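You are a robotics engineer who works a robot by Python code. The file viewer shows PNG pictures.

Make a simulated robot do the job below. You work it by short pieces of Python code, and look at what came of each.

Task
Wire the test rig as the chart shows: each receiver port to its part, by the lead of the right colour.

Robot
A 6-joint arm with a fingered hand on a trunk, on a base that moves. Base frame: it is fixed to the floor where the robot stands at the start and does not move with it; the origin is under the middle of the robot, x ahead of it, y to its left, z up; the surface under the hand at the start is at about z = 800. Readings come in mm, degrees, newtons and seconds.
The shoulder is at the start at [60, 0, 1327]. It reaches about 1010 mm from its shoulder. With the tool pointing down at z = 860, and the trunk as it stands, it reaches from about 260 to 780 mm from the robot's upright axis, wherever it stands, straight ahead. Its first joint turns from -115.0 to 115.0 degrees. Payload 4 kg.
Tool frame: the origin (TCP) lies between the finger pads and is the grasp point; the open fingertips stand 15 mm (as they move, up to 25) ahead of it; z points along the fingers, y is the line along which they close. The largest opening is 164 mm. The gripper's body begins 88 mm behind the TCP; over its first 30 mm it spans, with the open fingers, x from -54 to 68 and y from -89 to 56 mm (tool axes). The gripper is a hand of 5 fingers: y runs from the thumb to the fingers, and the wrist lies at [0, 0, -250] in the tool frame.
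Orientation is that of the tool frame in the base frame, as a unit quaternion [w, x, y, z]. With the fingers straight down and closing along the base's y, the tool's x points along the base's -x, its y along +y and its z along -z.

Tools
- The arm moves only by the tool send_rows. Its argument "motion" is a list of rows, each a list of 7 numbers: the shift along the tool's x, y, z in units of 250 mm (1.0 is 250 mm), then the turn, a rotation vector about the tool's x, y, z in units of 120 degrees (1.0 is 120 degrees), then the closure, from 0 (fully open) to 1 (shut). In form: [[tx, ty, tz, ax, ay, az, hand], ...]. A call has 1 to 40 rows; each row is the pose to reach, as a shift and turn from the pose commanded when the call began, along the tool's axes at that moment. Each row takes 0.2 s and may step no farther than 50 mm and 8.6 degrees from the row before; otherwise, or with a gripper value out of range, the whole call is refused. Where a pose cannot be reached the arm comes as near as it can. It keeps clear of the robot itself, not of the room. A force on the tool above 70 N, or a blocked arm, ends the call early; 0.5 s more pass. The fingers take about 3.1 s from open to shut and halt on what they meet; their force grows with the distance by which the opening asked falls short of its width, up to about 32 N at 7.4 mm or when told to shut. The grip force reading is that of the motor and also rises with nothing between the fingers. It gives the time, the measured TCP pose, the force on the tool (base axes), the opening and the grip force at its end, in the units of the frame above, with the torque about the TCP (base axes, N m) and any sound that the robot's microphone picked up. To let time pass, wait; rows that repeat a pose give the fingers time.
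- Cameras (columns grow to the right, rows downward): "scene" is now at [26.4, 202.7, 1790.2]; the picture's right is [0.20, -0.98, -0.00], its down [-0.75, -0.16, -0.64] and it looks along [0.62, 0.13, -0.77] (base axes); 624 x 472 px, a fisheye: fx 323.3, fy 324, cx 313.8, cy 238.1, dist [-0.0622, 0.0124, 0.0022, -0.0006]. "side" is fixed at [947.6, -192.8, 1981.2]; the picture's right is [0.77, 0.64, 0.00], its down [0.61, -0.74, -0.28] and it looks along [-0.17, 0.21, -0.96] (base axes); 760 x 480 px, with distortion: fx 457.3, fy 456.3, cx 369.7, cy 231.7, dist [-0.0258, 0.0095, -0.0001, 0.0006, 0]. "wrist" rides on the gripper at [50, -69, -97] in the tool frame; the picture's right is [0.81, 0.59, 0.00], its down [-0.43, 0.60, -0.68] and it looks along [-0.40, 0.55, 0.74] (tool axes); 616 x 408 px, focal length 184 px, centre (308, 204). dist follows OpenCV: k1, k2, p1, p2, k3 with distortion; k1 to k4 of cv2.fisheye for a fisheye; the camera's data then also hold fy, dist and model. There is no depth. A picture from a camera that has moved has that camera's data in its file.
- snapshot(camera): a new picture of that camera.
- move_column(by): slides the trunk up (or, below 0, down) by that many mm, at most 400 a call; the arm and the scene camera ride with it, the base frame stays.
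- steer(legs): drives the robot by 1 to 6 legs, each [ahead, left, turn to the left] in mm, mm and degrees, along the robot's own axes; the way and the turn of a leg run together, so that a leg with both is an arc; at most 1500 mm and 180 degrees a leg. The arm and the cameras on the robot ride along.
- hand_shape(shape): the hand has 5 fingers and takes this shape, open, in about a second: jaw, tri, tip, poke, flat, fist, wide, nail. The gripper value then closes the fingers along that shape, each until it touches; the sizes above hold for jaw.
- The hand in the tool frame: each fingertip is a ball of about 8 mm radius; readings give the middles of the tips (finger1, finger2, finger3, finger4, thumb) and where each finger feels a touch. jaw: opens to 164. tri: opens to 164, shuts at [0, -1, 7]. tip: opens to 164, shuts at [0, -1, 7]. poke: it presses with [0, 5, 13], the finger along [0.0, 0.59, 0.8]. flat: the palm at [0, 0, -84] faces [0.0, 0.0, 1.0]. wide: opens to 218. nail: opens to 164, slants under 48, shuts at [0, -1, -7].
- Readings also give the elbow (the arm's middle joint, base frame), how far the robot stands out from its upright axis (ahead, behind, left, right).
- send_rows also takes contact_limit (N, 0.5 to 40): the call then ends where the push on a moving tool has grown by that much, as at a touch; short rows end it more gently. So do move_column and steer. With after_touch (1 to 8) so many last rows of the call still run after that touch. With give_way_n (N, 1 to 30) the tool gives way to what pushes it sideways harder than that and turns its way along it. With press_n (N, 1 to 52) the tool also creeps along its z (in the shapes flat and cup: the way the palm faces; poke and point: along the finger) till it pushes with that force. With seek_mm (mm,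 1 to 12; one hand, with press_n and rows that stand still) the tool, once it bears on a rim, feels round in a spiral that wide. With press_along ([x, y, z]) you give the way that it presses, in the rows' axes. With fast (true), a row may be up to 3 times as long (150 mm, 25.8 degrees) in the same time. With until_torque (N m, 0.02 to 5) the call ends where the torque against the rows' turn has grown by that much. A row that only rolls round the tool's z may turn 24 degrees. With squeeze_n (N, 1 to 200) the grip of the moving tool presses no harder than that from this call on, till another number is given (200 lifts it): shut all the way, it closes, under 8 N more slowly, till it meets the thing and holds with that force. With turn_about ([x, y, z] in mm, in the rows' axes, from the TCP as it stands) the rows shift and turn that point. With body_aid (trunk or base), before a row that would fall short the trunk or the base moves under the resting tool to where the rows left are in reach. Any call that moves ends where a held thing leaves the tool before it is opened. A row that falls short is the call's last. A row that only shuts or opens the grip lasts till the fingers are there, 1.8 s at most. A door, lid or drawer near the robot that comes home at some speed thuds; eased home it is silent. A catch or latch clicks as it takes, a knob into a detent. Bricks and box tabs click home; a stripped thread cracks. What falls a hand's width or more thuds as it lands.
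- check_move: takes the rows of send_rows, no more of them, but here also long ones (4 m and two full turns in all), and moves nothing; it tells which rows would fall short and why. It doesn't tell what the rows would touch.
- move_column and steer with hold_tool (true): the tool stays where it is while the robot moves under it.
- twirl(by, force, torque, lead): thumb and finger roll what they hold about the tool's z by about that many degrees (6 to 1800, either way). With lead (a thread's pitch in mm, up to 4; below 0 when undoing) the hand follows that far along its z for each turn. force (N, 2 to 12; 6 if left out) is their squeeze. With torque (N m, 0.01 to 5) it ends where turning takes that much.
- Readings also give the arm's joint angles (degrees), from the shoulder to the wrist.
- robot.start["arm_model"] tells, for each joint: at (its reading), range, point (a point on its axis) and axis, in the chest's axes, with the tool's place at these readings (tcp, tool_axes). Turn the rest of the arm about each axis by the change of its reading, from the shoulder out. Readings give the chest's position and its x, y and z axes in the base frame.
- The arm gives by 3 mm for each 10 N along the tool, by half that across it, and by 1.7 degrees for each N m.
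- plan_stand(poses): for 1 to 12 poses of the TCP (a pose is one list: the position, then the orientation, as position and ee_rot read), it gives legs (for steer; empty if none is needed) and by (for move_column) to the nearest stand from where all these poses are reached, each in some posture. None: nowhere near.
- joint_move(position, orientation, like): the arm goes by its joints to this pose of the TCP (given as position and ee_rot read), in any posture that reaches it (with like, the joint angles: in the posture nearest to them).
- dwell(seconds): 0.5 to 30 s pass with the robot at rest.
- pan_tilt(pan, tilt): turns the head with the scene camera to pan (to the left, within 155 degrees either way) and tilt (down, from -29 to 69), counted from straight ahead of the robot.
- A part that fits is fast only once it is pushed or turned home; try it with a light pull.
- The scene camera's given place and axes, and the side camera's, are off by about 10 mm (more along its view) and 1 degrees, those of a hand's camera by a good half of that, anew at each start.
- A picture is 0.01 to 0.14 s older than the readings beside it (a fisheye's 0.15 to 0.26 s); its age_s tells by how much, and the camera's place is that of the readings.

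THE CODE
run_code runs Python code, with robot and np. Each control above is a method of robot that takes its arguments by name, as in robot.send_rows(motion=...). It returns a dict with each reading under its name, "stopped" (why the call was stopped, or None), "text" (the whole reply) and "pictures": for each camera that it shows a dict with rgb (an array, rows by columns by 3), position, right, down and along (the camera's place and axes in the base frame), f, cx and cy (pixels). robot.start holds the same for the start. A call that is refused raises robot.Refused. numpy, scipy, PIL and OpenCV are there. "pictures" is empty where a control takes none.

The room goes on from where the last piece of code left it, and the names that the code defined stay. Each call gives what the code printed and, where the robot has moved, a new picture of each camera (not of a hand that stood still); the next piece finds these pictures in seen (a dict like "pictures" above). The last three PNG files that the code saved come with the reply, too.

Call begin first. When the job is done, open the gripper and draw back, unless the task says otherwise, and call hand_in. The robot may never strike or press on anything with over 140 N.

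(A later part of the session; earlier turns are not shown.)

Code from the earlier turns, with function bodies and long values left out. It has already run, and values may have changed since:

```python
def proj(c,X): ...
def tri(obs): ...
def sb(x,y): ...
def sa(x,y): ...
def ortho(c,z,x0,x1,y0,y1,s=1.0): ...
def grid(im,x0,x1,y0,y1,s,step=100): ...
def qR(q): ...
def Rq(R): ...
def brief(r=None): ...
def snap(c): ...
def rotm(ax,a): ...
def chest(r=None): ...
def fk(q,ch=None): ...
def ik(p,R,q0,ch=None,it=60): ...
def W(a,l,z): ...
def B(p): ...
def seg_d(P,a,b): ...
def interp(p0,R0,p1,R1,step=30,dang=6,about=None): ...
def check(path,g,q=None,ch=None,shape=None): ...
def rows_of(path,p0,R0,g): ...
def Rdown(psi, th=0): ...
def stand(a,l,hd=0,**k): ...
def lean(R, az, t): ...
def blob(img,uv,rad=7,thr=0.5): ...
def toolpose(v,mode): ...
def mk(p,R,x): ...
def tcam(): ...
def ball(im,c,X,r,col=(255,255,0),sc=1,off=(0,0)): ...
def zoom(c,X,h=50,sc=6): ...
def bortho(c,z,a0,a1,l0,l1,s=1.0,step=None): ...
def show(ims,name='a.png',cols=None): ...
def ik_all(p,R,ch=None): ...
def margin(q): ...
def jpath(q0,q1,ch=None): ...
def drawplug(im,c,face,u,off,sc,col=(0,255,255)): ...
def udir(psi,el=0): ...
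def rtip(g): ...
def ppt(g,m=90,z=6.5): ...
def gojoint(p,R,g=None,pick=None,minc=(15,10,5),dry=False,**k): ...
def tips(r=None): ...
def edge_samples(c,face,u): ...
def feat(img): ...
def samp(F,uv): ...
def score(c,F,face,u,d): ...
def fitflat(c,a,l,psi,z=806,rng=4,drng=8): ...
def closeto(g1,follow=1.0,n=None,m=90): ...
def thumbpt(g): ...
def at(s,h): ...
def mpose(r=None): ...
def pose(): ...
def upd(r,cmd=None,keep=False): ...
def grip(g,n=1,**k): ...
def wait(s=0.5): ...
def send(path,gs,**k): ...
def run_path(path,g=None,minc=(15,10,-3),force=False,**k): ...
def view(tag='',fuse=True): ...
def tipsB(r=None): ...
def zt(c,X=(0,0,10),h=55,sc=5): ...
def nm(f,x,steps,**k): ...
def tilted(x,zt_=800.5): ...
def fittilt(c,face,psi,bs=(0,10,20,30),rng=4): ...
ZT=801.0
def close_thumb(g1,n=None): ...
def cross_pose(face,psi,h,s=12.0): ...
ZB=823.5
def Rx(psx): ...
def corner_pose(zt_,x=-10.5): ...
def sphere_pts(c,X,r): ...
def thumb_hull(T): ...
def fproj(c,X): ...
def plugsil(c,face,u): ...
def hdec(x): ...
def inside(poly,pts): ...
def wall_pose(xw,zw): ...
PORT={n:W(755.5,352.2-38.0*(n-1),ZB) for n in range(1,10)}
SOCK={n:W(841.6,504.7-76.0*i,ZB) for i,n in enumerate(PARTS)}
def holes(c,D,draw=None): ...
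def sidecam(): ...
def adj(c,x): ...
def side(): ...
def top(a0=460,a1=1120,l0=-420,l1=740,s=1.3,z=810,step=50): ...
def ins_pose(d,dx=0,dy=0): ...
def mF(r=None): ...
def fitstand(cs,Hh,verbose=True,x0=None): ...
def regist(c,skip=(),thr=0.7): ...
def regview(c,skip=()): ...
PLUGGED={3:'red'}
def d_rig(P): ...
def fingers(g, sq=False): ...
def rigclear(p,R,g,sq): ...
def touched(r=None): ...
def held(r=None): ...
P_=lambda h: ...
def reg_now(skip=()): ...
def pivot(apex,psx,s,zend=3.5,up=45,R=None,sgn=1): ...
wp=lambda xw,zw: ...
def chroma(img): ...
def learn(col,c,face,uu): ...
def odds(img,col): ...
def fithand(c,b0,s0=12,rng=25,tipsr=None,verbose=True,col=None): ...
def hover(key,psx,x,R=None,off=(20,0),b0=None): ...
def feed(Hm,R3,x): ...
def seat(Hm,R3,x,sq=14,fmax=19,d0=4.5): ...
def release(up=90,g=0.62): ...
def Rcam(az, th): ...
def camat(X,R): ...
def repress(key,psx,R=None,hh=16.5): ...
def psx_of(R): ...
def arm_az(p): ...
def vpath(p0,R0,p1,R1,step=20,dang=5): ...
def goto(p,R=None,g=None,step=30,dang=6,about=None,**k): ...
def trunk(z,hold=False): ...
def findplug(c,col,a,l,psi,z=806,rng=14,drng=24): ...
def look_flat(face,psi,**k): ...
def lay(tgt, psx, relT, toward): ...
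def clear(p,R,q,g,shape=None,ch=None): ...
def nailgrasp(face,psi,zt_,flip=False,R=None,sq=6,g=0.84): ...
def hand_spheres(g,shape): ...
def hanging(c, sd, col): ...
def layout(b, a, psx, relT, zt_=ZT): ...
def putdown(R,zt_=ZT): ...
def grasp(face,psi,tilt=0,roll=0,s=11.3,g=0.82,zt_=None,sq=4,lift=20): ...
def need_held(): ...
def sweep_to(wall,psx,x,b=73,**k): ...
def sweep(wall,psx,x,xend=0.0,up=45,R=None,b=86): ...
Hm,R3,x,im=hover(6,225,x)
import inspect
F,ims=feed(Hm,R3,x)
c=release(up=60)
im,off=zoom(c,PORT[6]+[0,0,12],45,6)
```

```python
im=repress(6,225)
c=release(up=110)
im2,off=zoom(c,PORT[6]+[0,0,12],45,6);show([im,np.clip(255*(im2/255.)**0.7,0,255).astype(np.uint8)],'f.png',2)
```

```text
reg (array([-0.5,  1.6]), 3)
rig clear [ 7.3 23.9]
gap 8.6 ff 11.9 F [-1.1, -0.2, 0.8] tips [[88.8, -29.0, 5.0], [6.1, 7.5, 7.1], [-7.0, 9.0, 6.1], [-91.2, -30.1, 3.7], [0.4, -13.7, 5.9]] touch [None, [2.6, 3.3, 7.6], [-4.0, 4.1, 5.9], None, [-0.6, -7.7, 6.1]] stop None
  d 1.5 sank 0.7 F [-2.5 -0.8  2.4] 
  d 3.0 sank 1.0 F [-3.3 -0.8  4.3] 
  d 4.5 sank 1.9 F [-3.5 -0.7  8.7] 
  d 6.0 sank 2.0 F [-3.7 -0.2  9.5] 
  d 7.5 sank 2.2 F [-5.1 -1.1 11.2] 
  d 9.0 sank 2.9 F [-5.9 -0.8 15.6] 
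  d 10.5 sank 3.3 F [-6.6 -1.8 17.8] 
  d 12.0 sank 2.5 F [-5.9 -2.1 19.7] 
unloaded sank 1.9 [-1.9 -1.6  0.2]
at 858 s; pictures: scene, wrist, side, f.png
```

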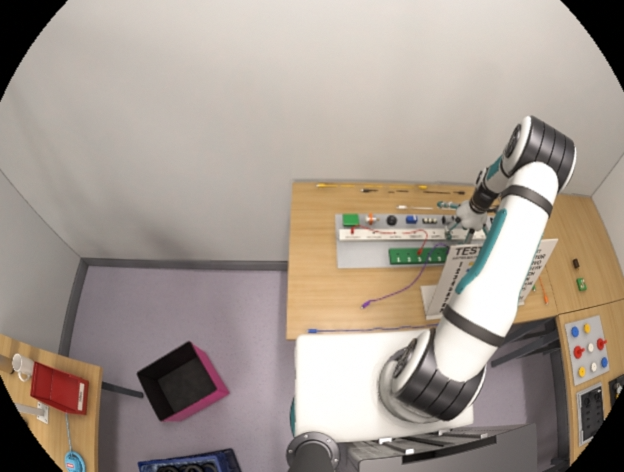

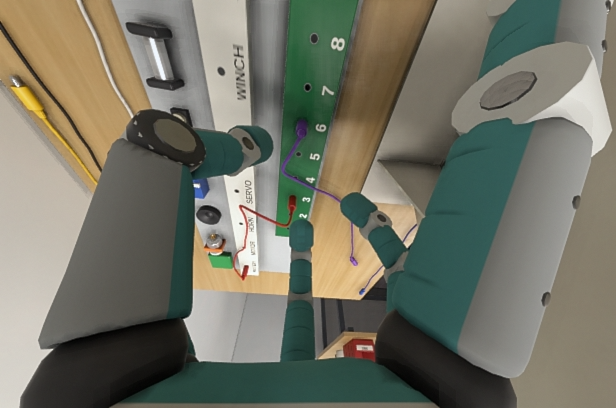

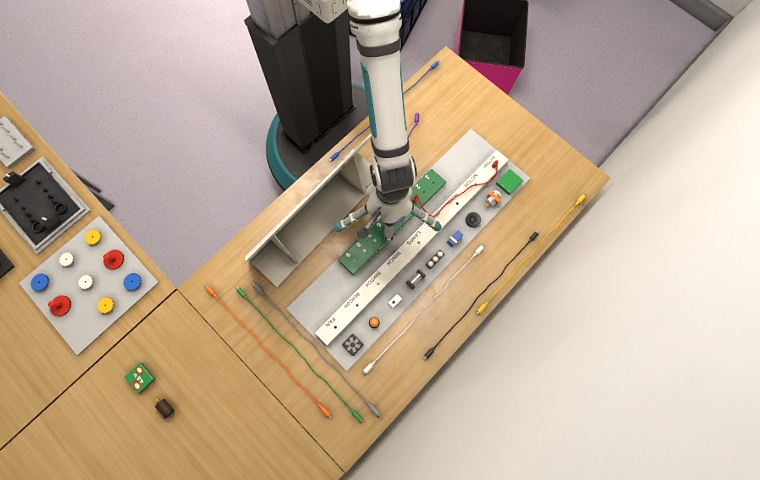

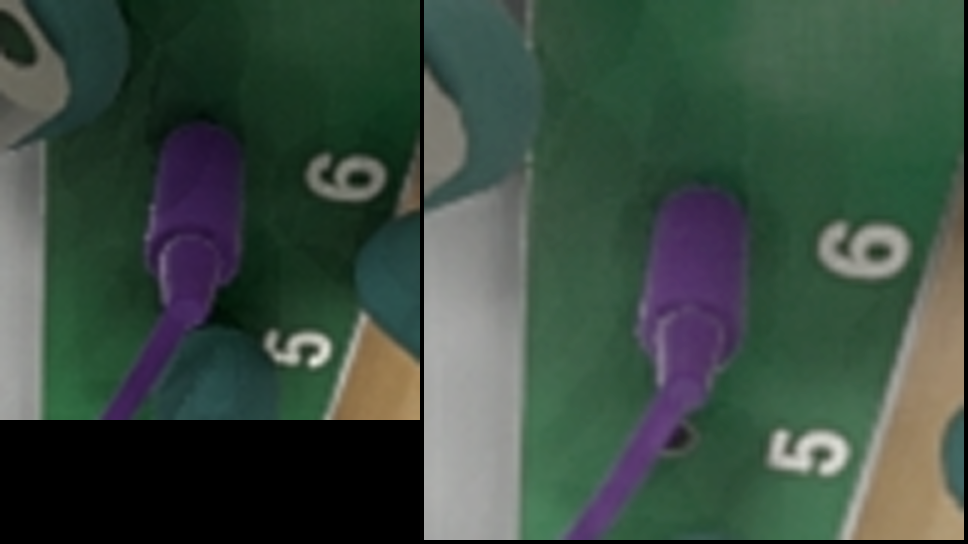

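```python
p,R=pose();goto(np.r_[p[:2],1000],R)
show([top(470,1100,-100,720,1.2,ZT+5)],'t.png',1)
```

```text
at 859 s; pictures: scene, wrist, side, t.png
```

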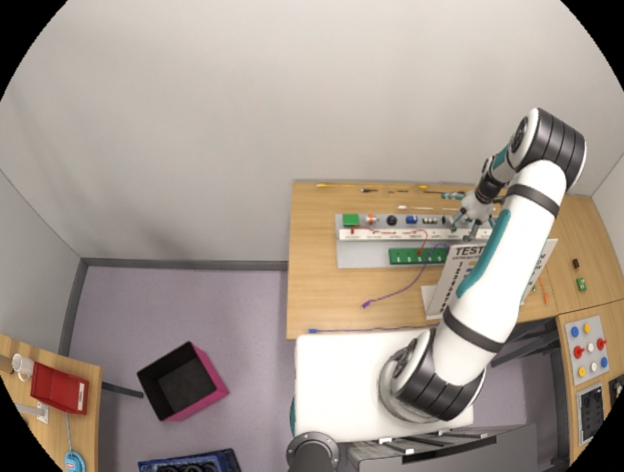

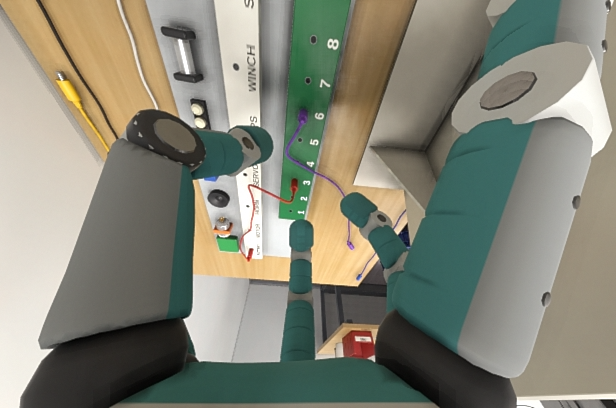

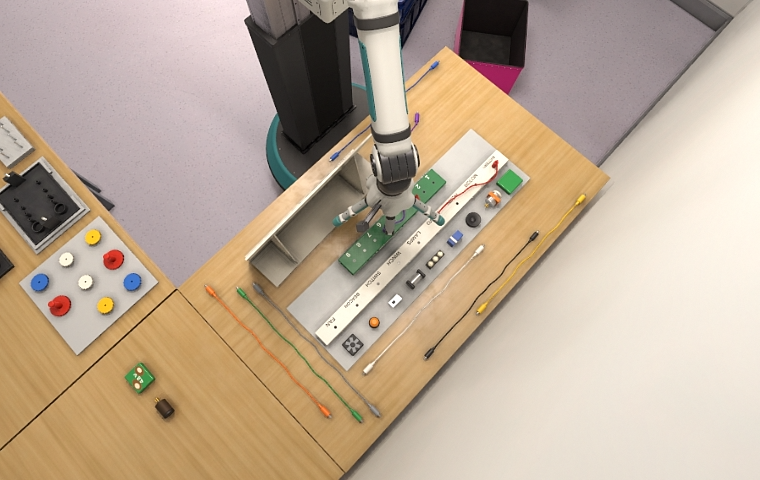

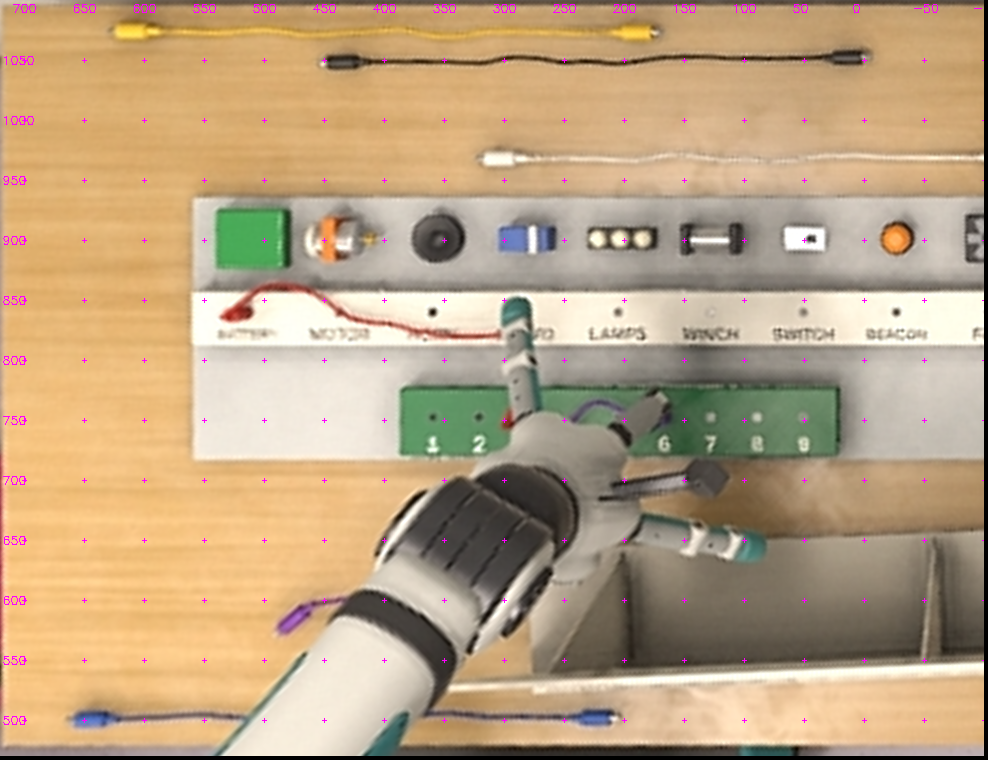

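```python
goto(W(700,430,1000));
goto(W(600,470,960),Rx(130),g=0.72)
face,psi,im=look_flat(W(575,487,806),128,rng=9,drng=16)
show([im],'f.png',1)
```

```text
plug [577.6 484.1 806. ] 128.0 0.268
at 868 s; pictures: scene, wrist, side, f.png
```

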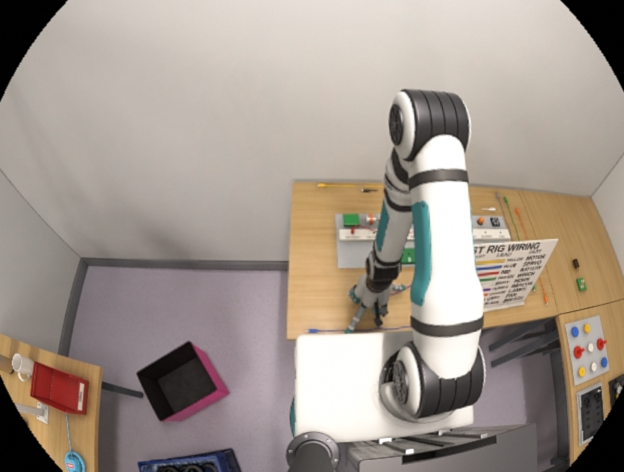

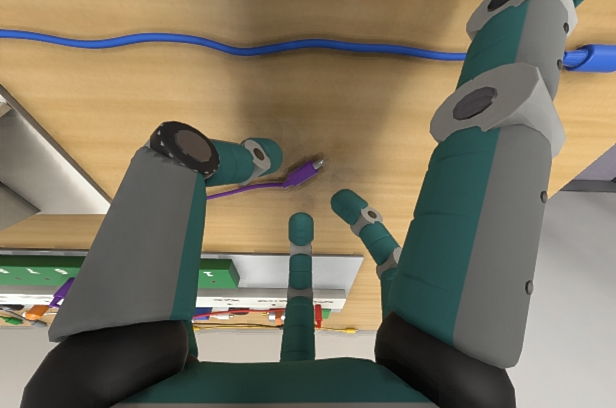

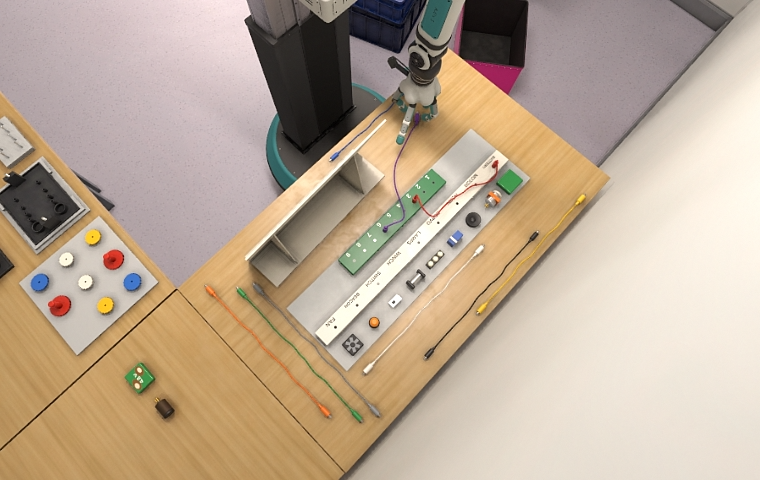

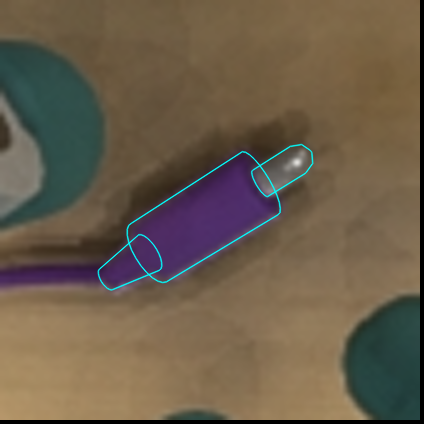

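```python
x,ims=grasp(face,psi,s=12.5)
show(ims,'f.png',2)
```

```text
rig clear [ 0.5 17. ] [0.5 4. ]
STOPPED stopped in row 8: the force on the tool changed by as much as was aske
tips down at [8.7 7.9 7.7]
gap 8.4 ff 3.9 F [-0.9, -0.6, -0.8] tips [[97.0, -32.5, 1.0], [7.9, 10.6, 6.8], [-7.6, 11.3, 7.0], [-99.0, -32.7, -0.7], [-0.1, -12.1, 6.9]] touch [None, [7.2, 4.4, 9.1], [-7.2, 5.8, 9.3], None, [-0.1, -6.9, 8.7]] stop None
fit [(416, array([-7. , -4.1,  4.6, 12.7,  1.1])), (416, array([-6.8, -4. ,  4.7, 12.7,  1.1])), (416, array([-6.9, -4. ,  4.4, 12.8,  0.9]))] tip [23.1 -1.9  8.4] centre [ 0.6 -0.2 11.1]
at 877 s; pictures: scene, wrist, side, f.png
```

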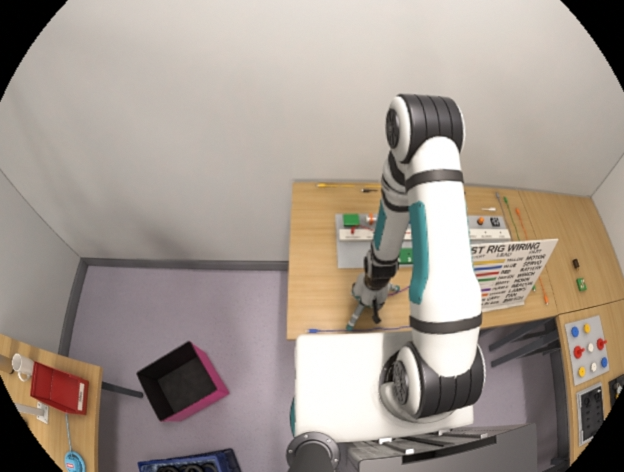

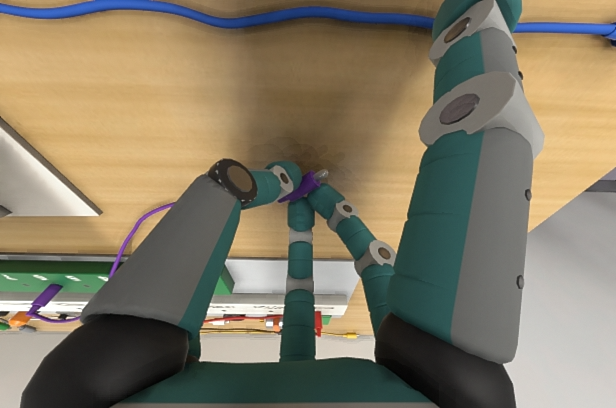

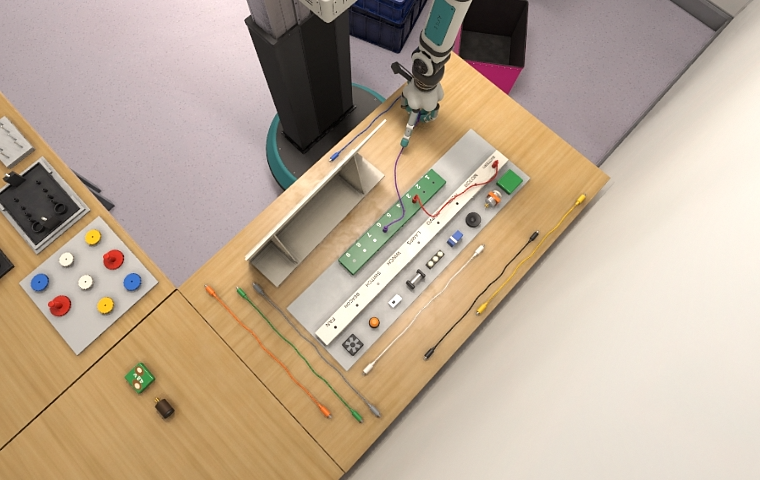

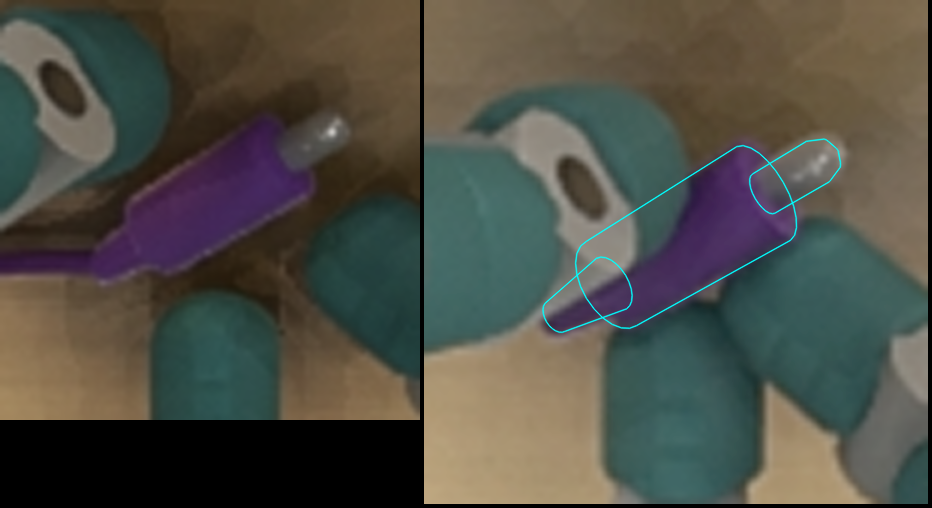

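```python
p,R=pose();goto(np.r_[p[:2],ZB+45],R,step=8)
x,im=pivot(W(724.5,380,ZB),163,x[3],zend=3)
show([im],'f.png',1)
```

```text
reg (array([ 2.7, -0.3]), 2)
rig clear at the end [3.2 6.8]
gap 8.1 ff 3.7 F [-0.7, 0.2, 0.7] tips [[97.0, -32.5, 1.0], [7.9, 10.3, 7.4], [-7.1, 10.3, 6.1], [-99.0, -32.7, -0.7], [0.2, -10.2, 6.4]] touch [None, [5.3, 6.2, 8.2], [-1.4, 6.3, 4.7], None, [1.1, -6.4, 5.0]] stop None
fit [(566, array([61.7, -1.6, -1.8, 14.9,  2.1])), (566, array([62.1, -1.4, -2. , 14.8,  2. ])), (566, array([61.7, -1.7, -1.9, 14.7,  2. ]))] tip [13.4  0.1 27.5] centre [1.6 0.8 5.7]
at 890 s; pictures: scene, wrist, side, f.png
```

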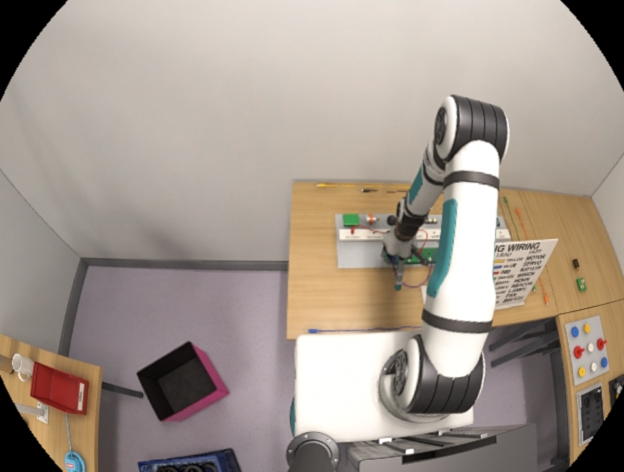

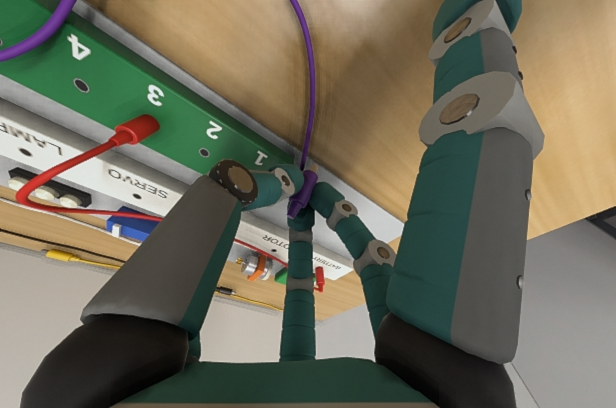

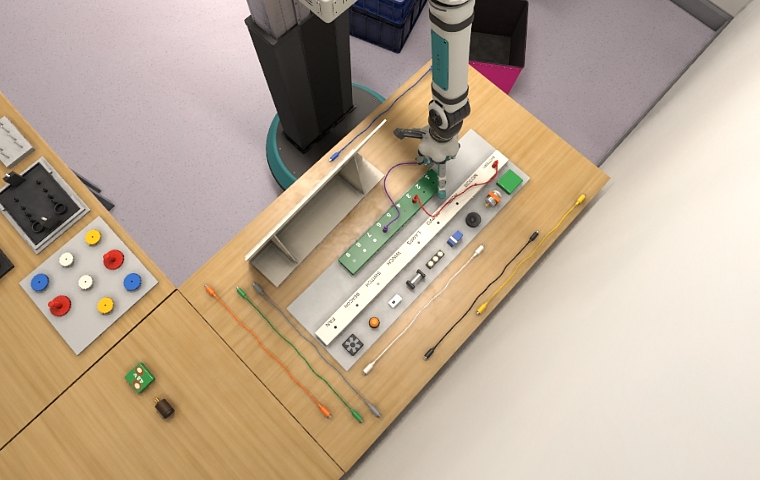

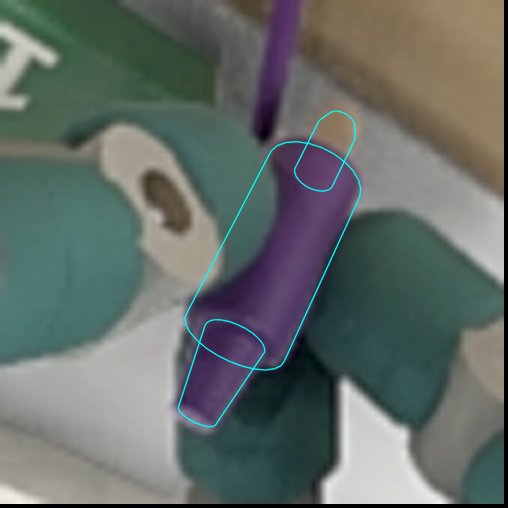

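```python
x,im=sweep_to(W(779,366,ZB),180,x,b=78)
show([im],'f.png',1)
```

```text
reg (array([-0.9,  0.9]), 2)
hc [12.2  0.2 25.3] z0 21.0 xend 8.7 rig clear [7.7 8.5] [6.5 9.5]
fit [(497, array([74.7, -4.4, -1.8, 14.5,  2.3])), (497, array([74.7, -4.2, -1.7, 14.5,  2.3])), (497, array([75. , -4.5, -1.8, 14.4,  2.2]))] tip [ 8.1 -0.9 29.6] centre [1.7 1.  6. ]
at 898 s; pictures: scene, wrist, side, f.png
```

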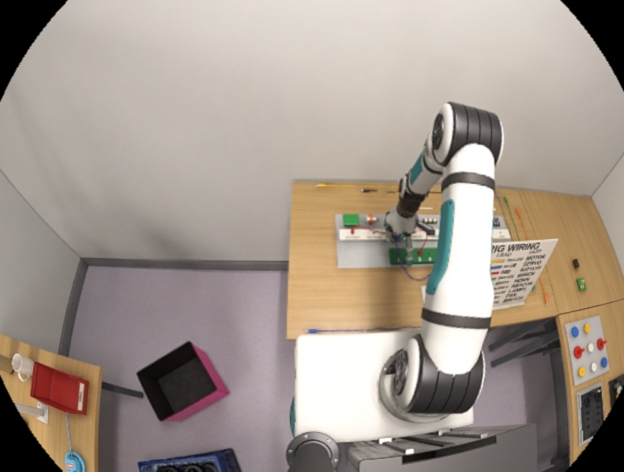

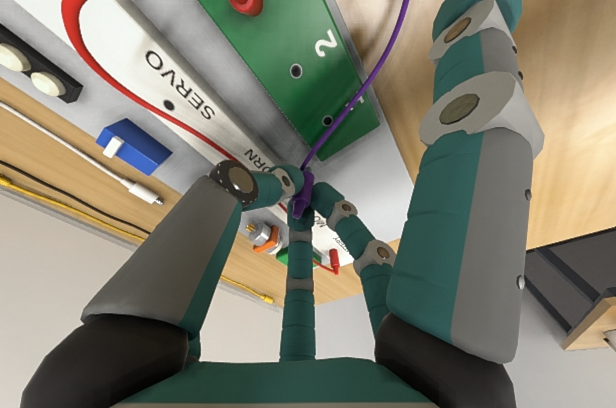

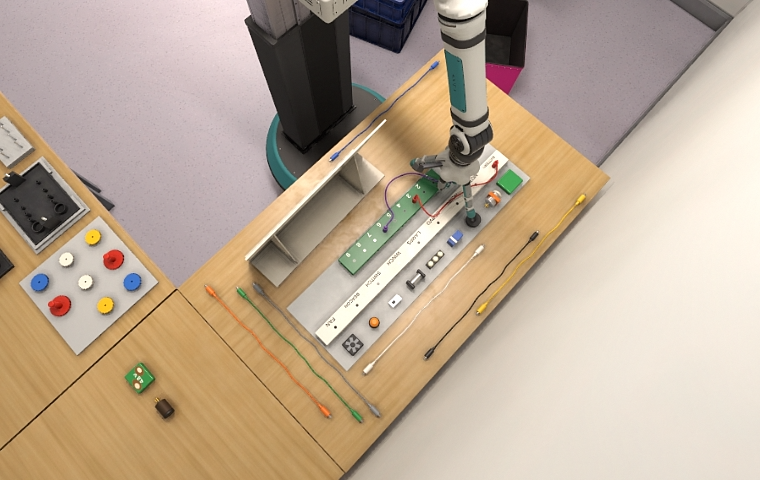

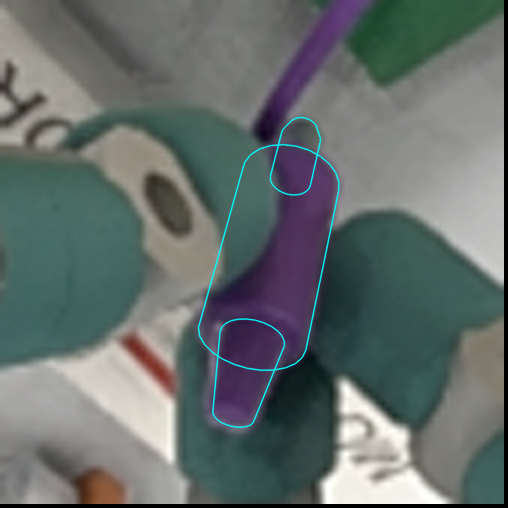

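```python
f_,u_=hdec(x);cen=f_-x[3]*u_
for psx in range(240,400,10):
    R3=Rx(psx);p=SOCK['BEACON']+[0,0,x[3]-1]-R3@cen
    print(psx,rigclear(p,R3,1,True),rigclear(p,R3,0.62,False))
```

```text
240 [4.1 0.7] [-1.3 20.6]
250 [ 4.1 -0.9] [-4.9 12.8]
260 [ 4.1 -0.9] [-6.4 15.1]
270 [4.1 8.4] [-6.7 15.3]
280 [4.1 7.6] [-5.8 20.6]
290 [4.1 7.6] [-3.7 20.6]
300 [4.1 7.6] [ 1.7 20.6]
310 [4.1 9.9] [ 4.1 25.1]
320 [ 4.1 10.6] [ 4.1 20.6]
330 [4.1 7.6] [ 4.1 20.6]
340 [4.1 7.6] [ 4.1 20.6]
350 [4.1 7.6] [ 4.1 20.6]
360 [ 4.1 14.3] [ 4.1 22.2]
370 [ 4.1 12. ] [ 4.1 31. ]
380 [4.1 1.1] [ 4.1 21.9]
390 [ 4.1 -0.9] [-0.9 13.7]
(cs, Hh, verbose=True, x0=None)
at 898 s; pictures: none, as the robot has not moved
```

```python
p,R=pose();goto(W(770,340,1010),R,step=14)
goto(W(760,320,1060),Rx(330),step=14,dang=6);need_held()
stand(224,230,hold_tool=True);need_held();tips()
```

```text
stand [221.8 229.7] 0.40000000000000036 None
gap 7.9 ff 3.6 F [-0.3, -0.3, -1.1] tips [[97.0, -32.5, 1.0], [7.9, 10.3, 7.4], [-7.1, 10.3, 6.1], [-99.0, -32.7, -0.7], [0.2, -10.2, 6.4]] touch [None, [3.8, 6.0, 7.4], [-1.4, 6.9, 5.1], None, [0.6, -6.3, 6.0]] stop None
at 913 s; pictures: scene, wrist, side
```

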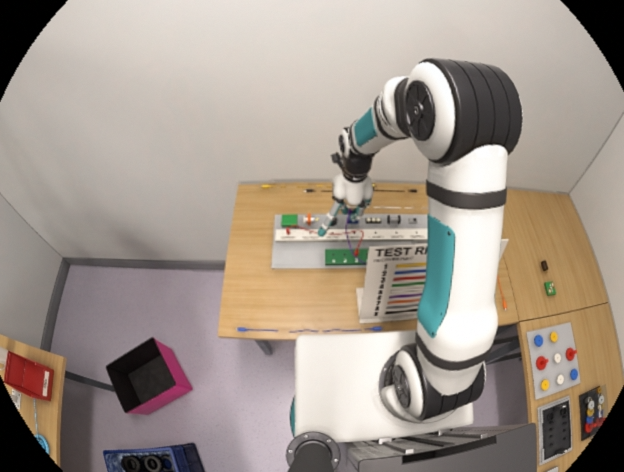

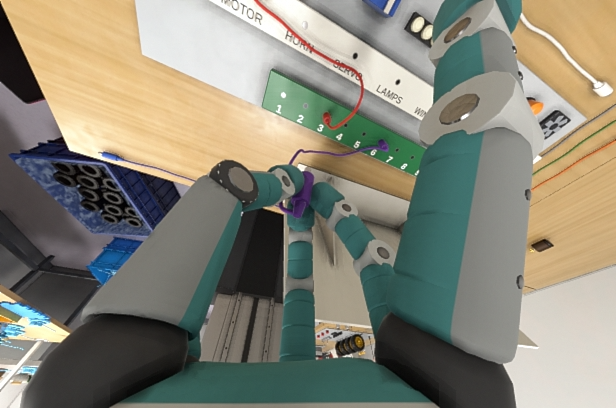

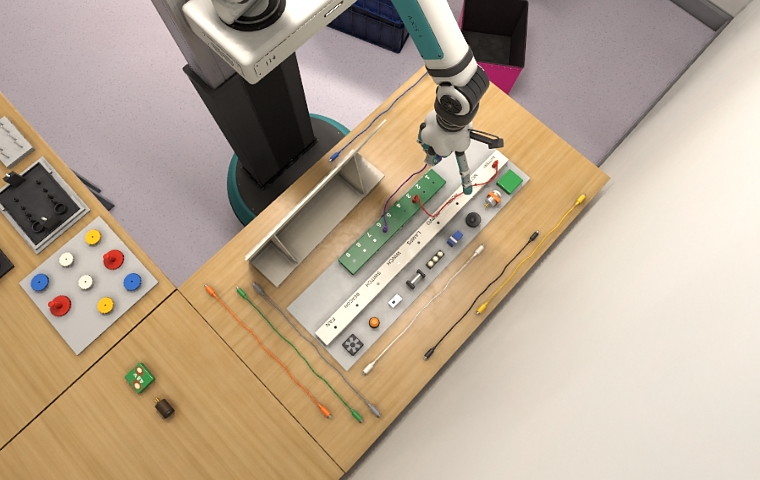

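```python
R=Rx(330)
goto(W(775,170,1130),R,step=14);goto(W(780,20,1080),R,step=14);goto(W(790,-70,980),R,step=14);need_held();print(mF())
```

```text
[ 0.6 -0.4  0. ]
at 922 s; pictures: scene, wrist, side
```

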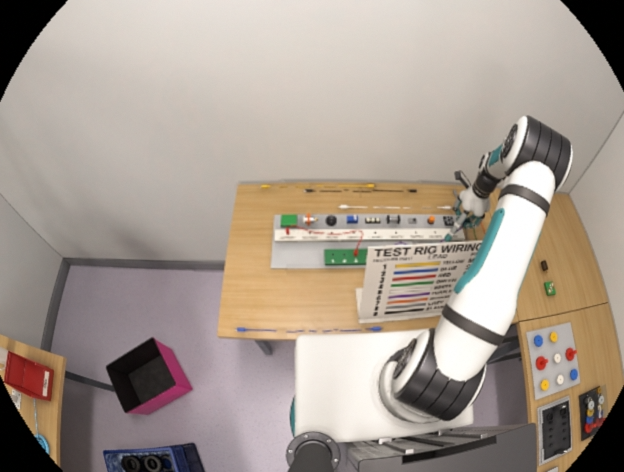

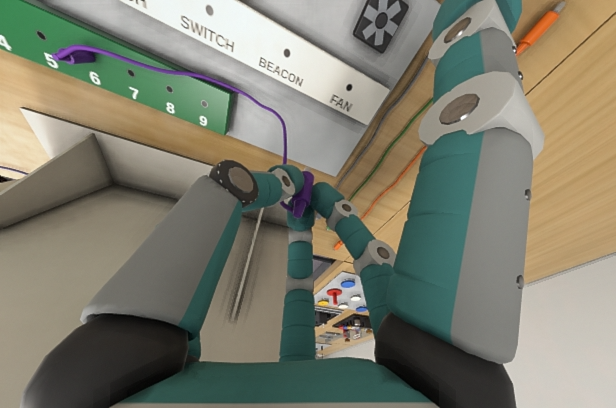

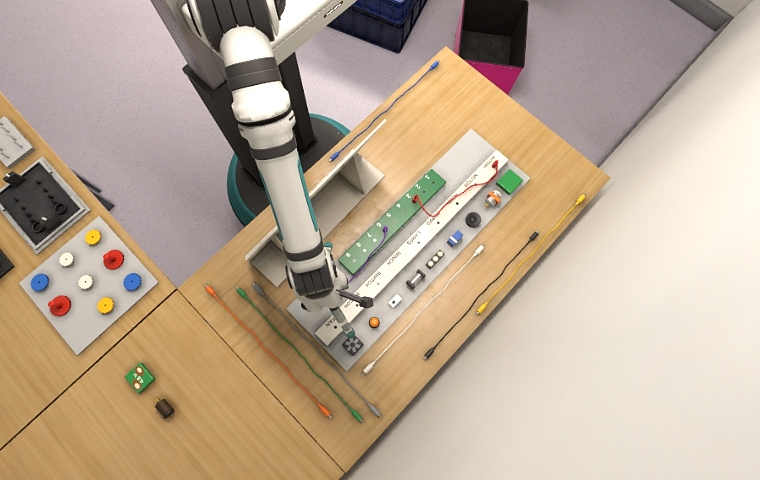

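```python
goto(W(800,-105,905),R,step=10);need_held()
Hm,R3,x,im=hover('BEACON',330,x)
show([im],'f.png',1)
```

```text
reg (array([ 0.6, -0.1]), 3)
hole BEACON [ 0.1 -0.4] 1.6
fit [(509, array([74.1, -4. , -1.7, 14.3,  2.4])), (509, array([74. , -4.3, -1.6, 14.4,  2.4])), (509, array([73.8, -4.2, -1.6, 14.4,  2.4]))] tip [ 8.3 -0.6 29.4] centre [1.6 1.1 6. ]
at 929 s; pictures: scene, wrist, side, f.png
```

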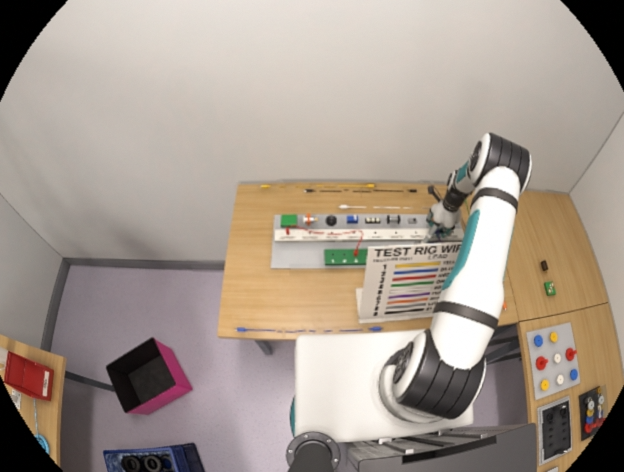

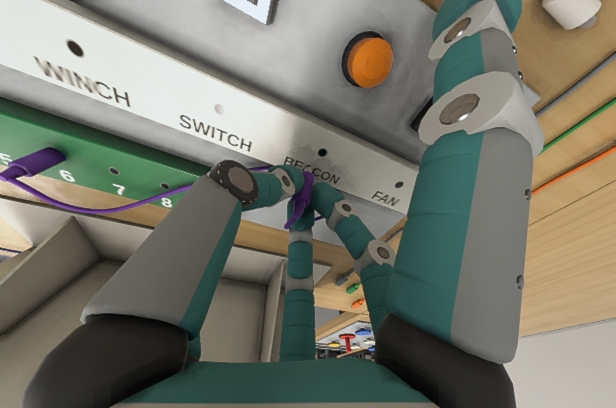

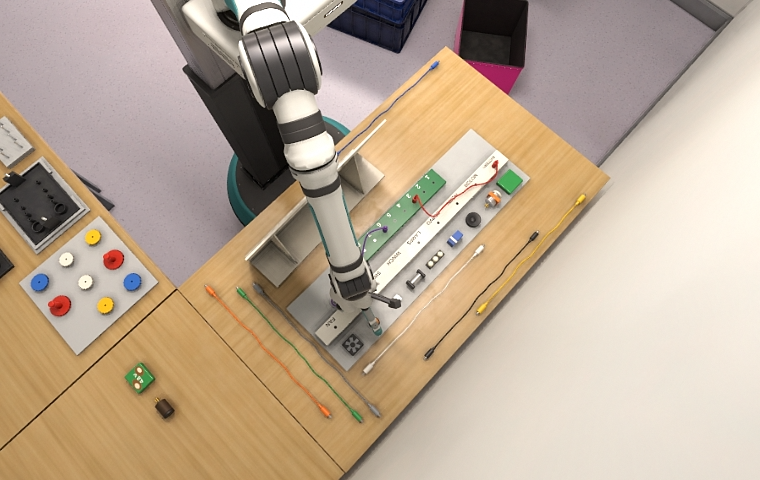

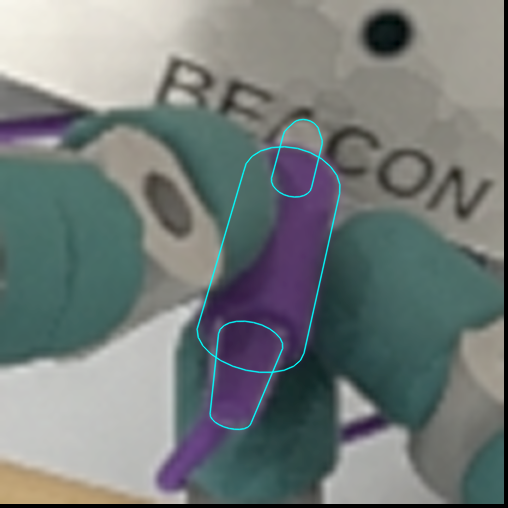

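```python
F,ims=feed(Hm,R3,x);print(mpose()[0]-pose()[0]);show(ims,'f.png',2)
```

```text
fed [-0.1 -0.1  2.1] None z 26.799999999999955 want 25.989431866893597
[-0.  -1.2  0.8]
at 934 s; pictures: scene, wrist, side, f.png
```

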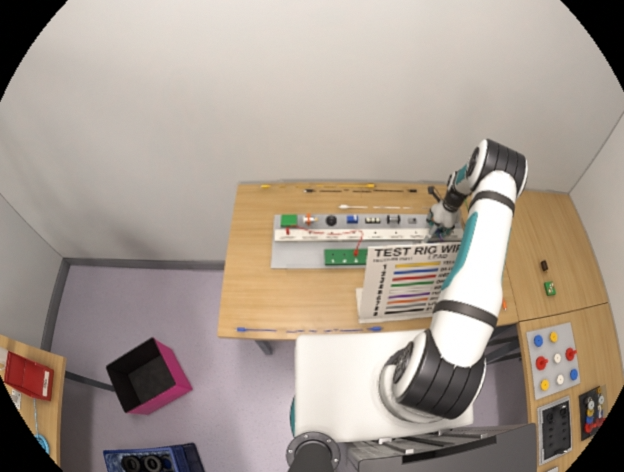

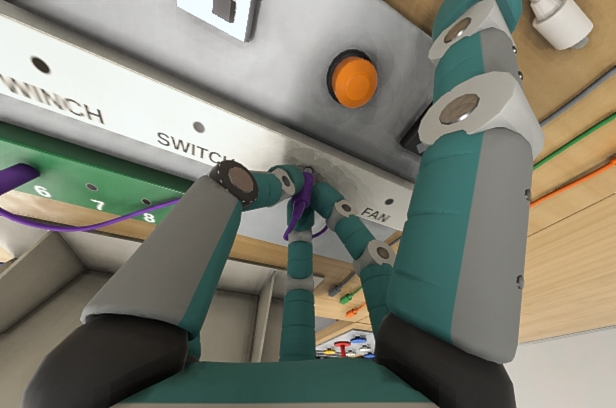

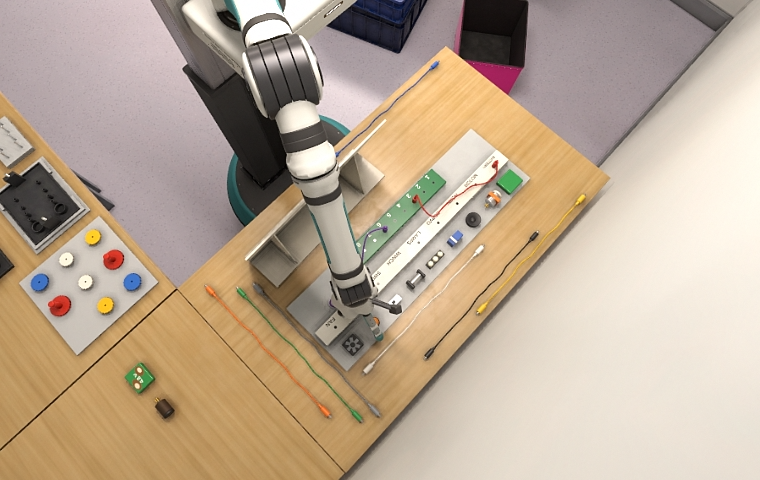

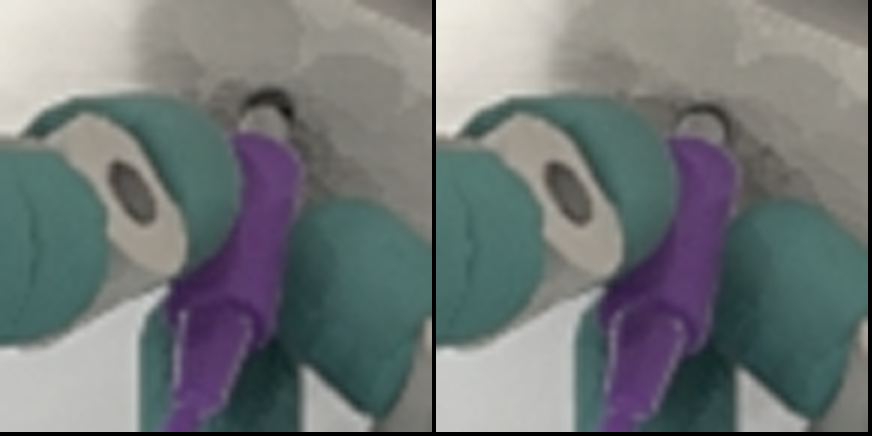

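```python
dep,Fp=seat(Hm,R3,x);print(tipsB()[[1,2,4],2]-ZB)
c=view(fuse=False);im,off=zoom(c,c['p']+c['R']@np.array([0,0,10.]),40,6);show([np.clip(255*(im/255.)**0.7,0,255).astype(np.uint8)],'f.png',1)
```

```text
upright [-0.9  0.4  0.8] None
  d 6.0 depth 4.0 F [-1.1  0.2  2.5] gap 7.3  
  d 7.5 depth 6.3 F [-1.1  0.3  4.4] gap 7.3  
  d 9.0 depth 5.9 F [-1.8  0.6  5.7] gap 7.3  
  d 10.5 depth 6.4 F [-1.7  0.8  7.2] gap 7.3  
  d 12.0 depth 8.0 F [-1.9  1.3  8.9] gap 7.3  
  d 13.2 depth 10.4 F [-1.8  1.1  6.9] gap 7.3  
  d 14.7 depth 11.1 F [-1.7  1.1  6.8] gap 7.3  
  d 16.2 depth 11.4 F [-2.6 -0.   8.7] gap 7.3  
  d 17.4 depth 12.8 F [-3.5 -1.1 11.3] gap 7.3  
  d 18.6 depth 13.0 F [-2.3  1.1 12.8] gap 7.3  
  d 19.8 depth 12.9 F [-1.9  1.7 15.4] gap 7.4  
  d 21.0 depth 13.1 F [-2.2  1.9 17.3] gap 7.6  
  d 22.2 depth 13.4 F [-4.7  1.5 19.4] gap 7.9  
unloaded depth 10.6 F [-0.   0.5  0.3]; pull -3.0 N; end [-1.1  0.9  2.8]
[12.7 14.3 13.6]
at 959 s; pictures: scene, wrist, side, f.png
```

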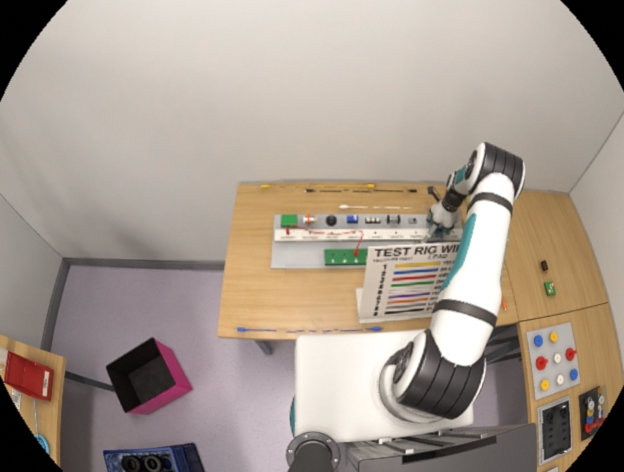

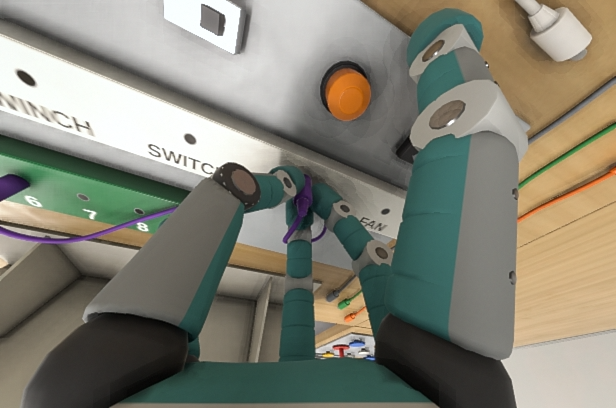

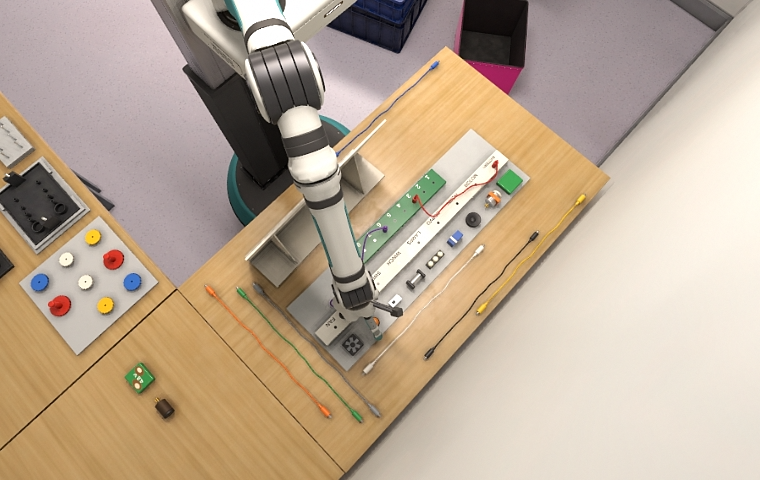

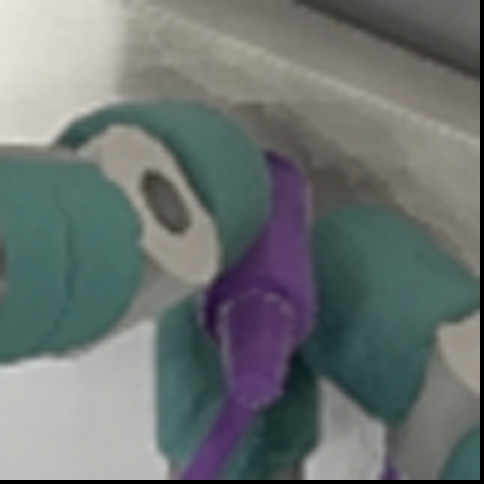

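```python
PLUGGED['BEACON']='purple'
c=release(up=100)
im2,off=zoom(c,SOCK['BEACON']+[0,0,12],45,6);show([np.clip(255*(im2/255.)**0.7,0,255).astype(np.uint8)],'f.png',1)
```

```text
at 966 s; pictures: scene, wrist, side, f.png
```

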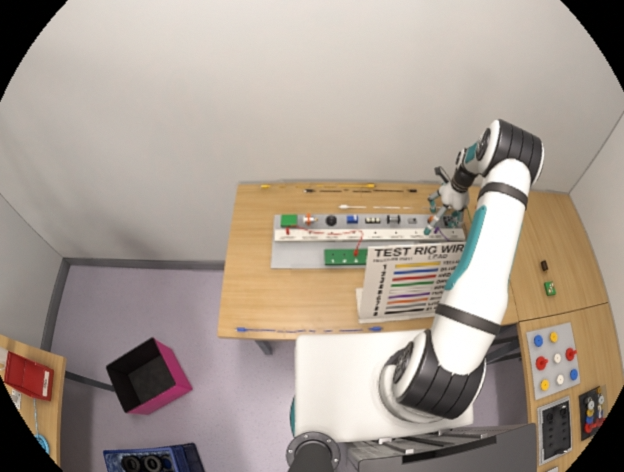

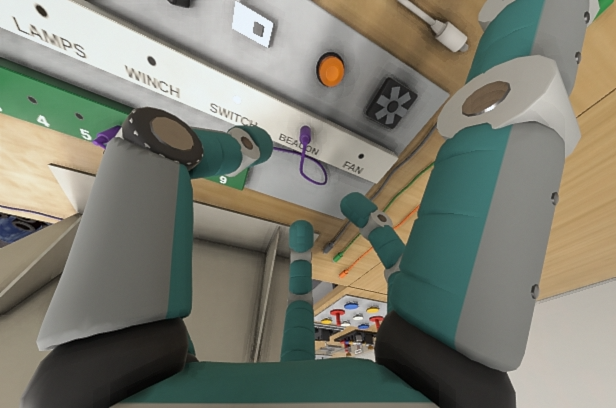

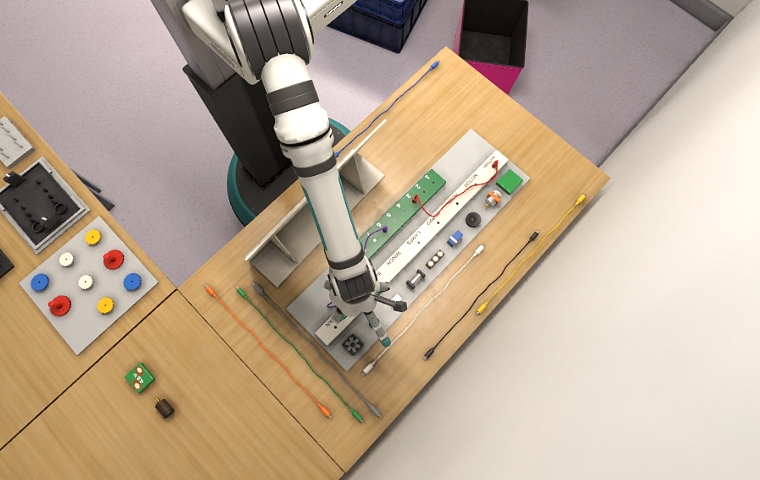

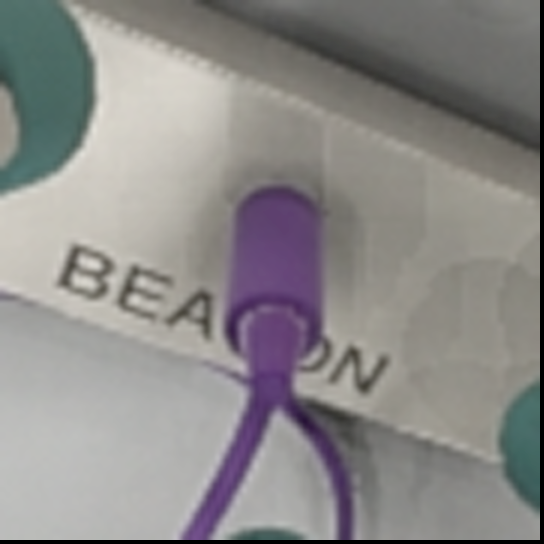

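```python
p,R=pose();goto(W(860,150,1150),R)
show([top(470,1110,-420,400,1.3,ZT+5)],'t.png',1)
```

```text
at 969 s; pictures: scene, wrist, side, t.png
```

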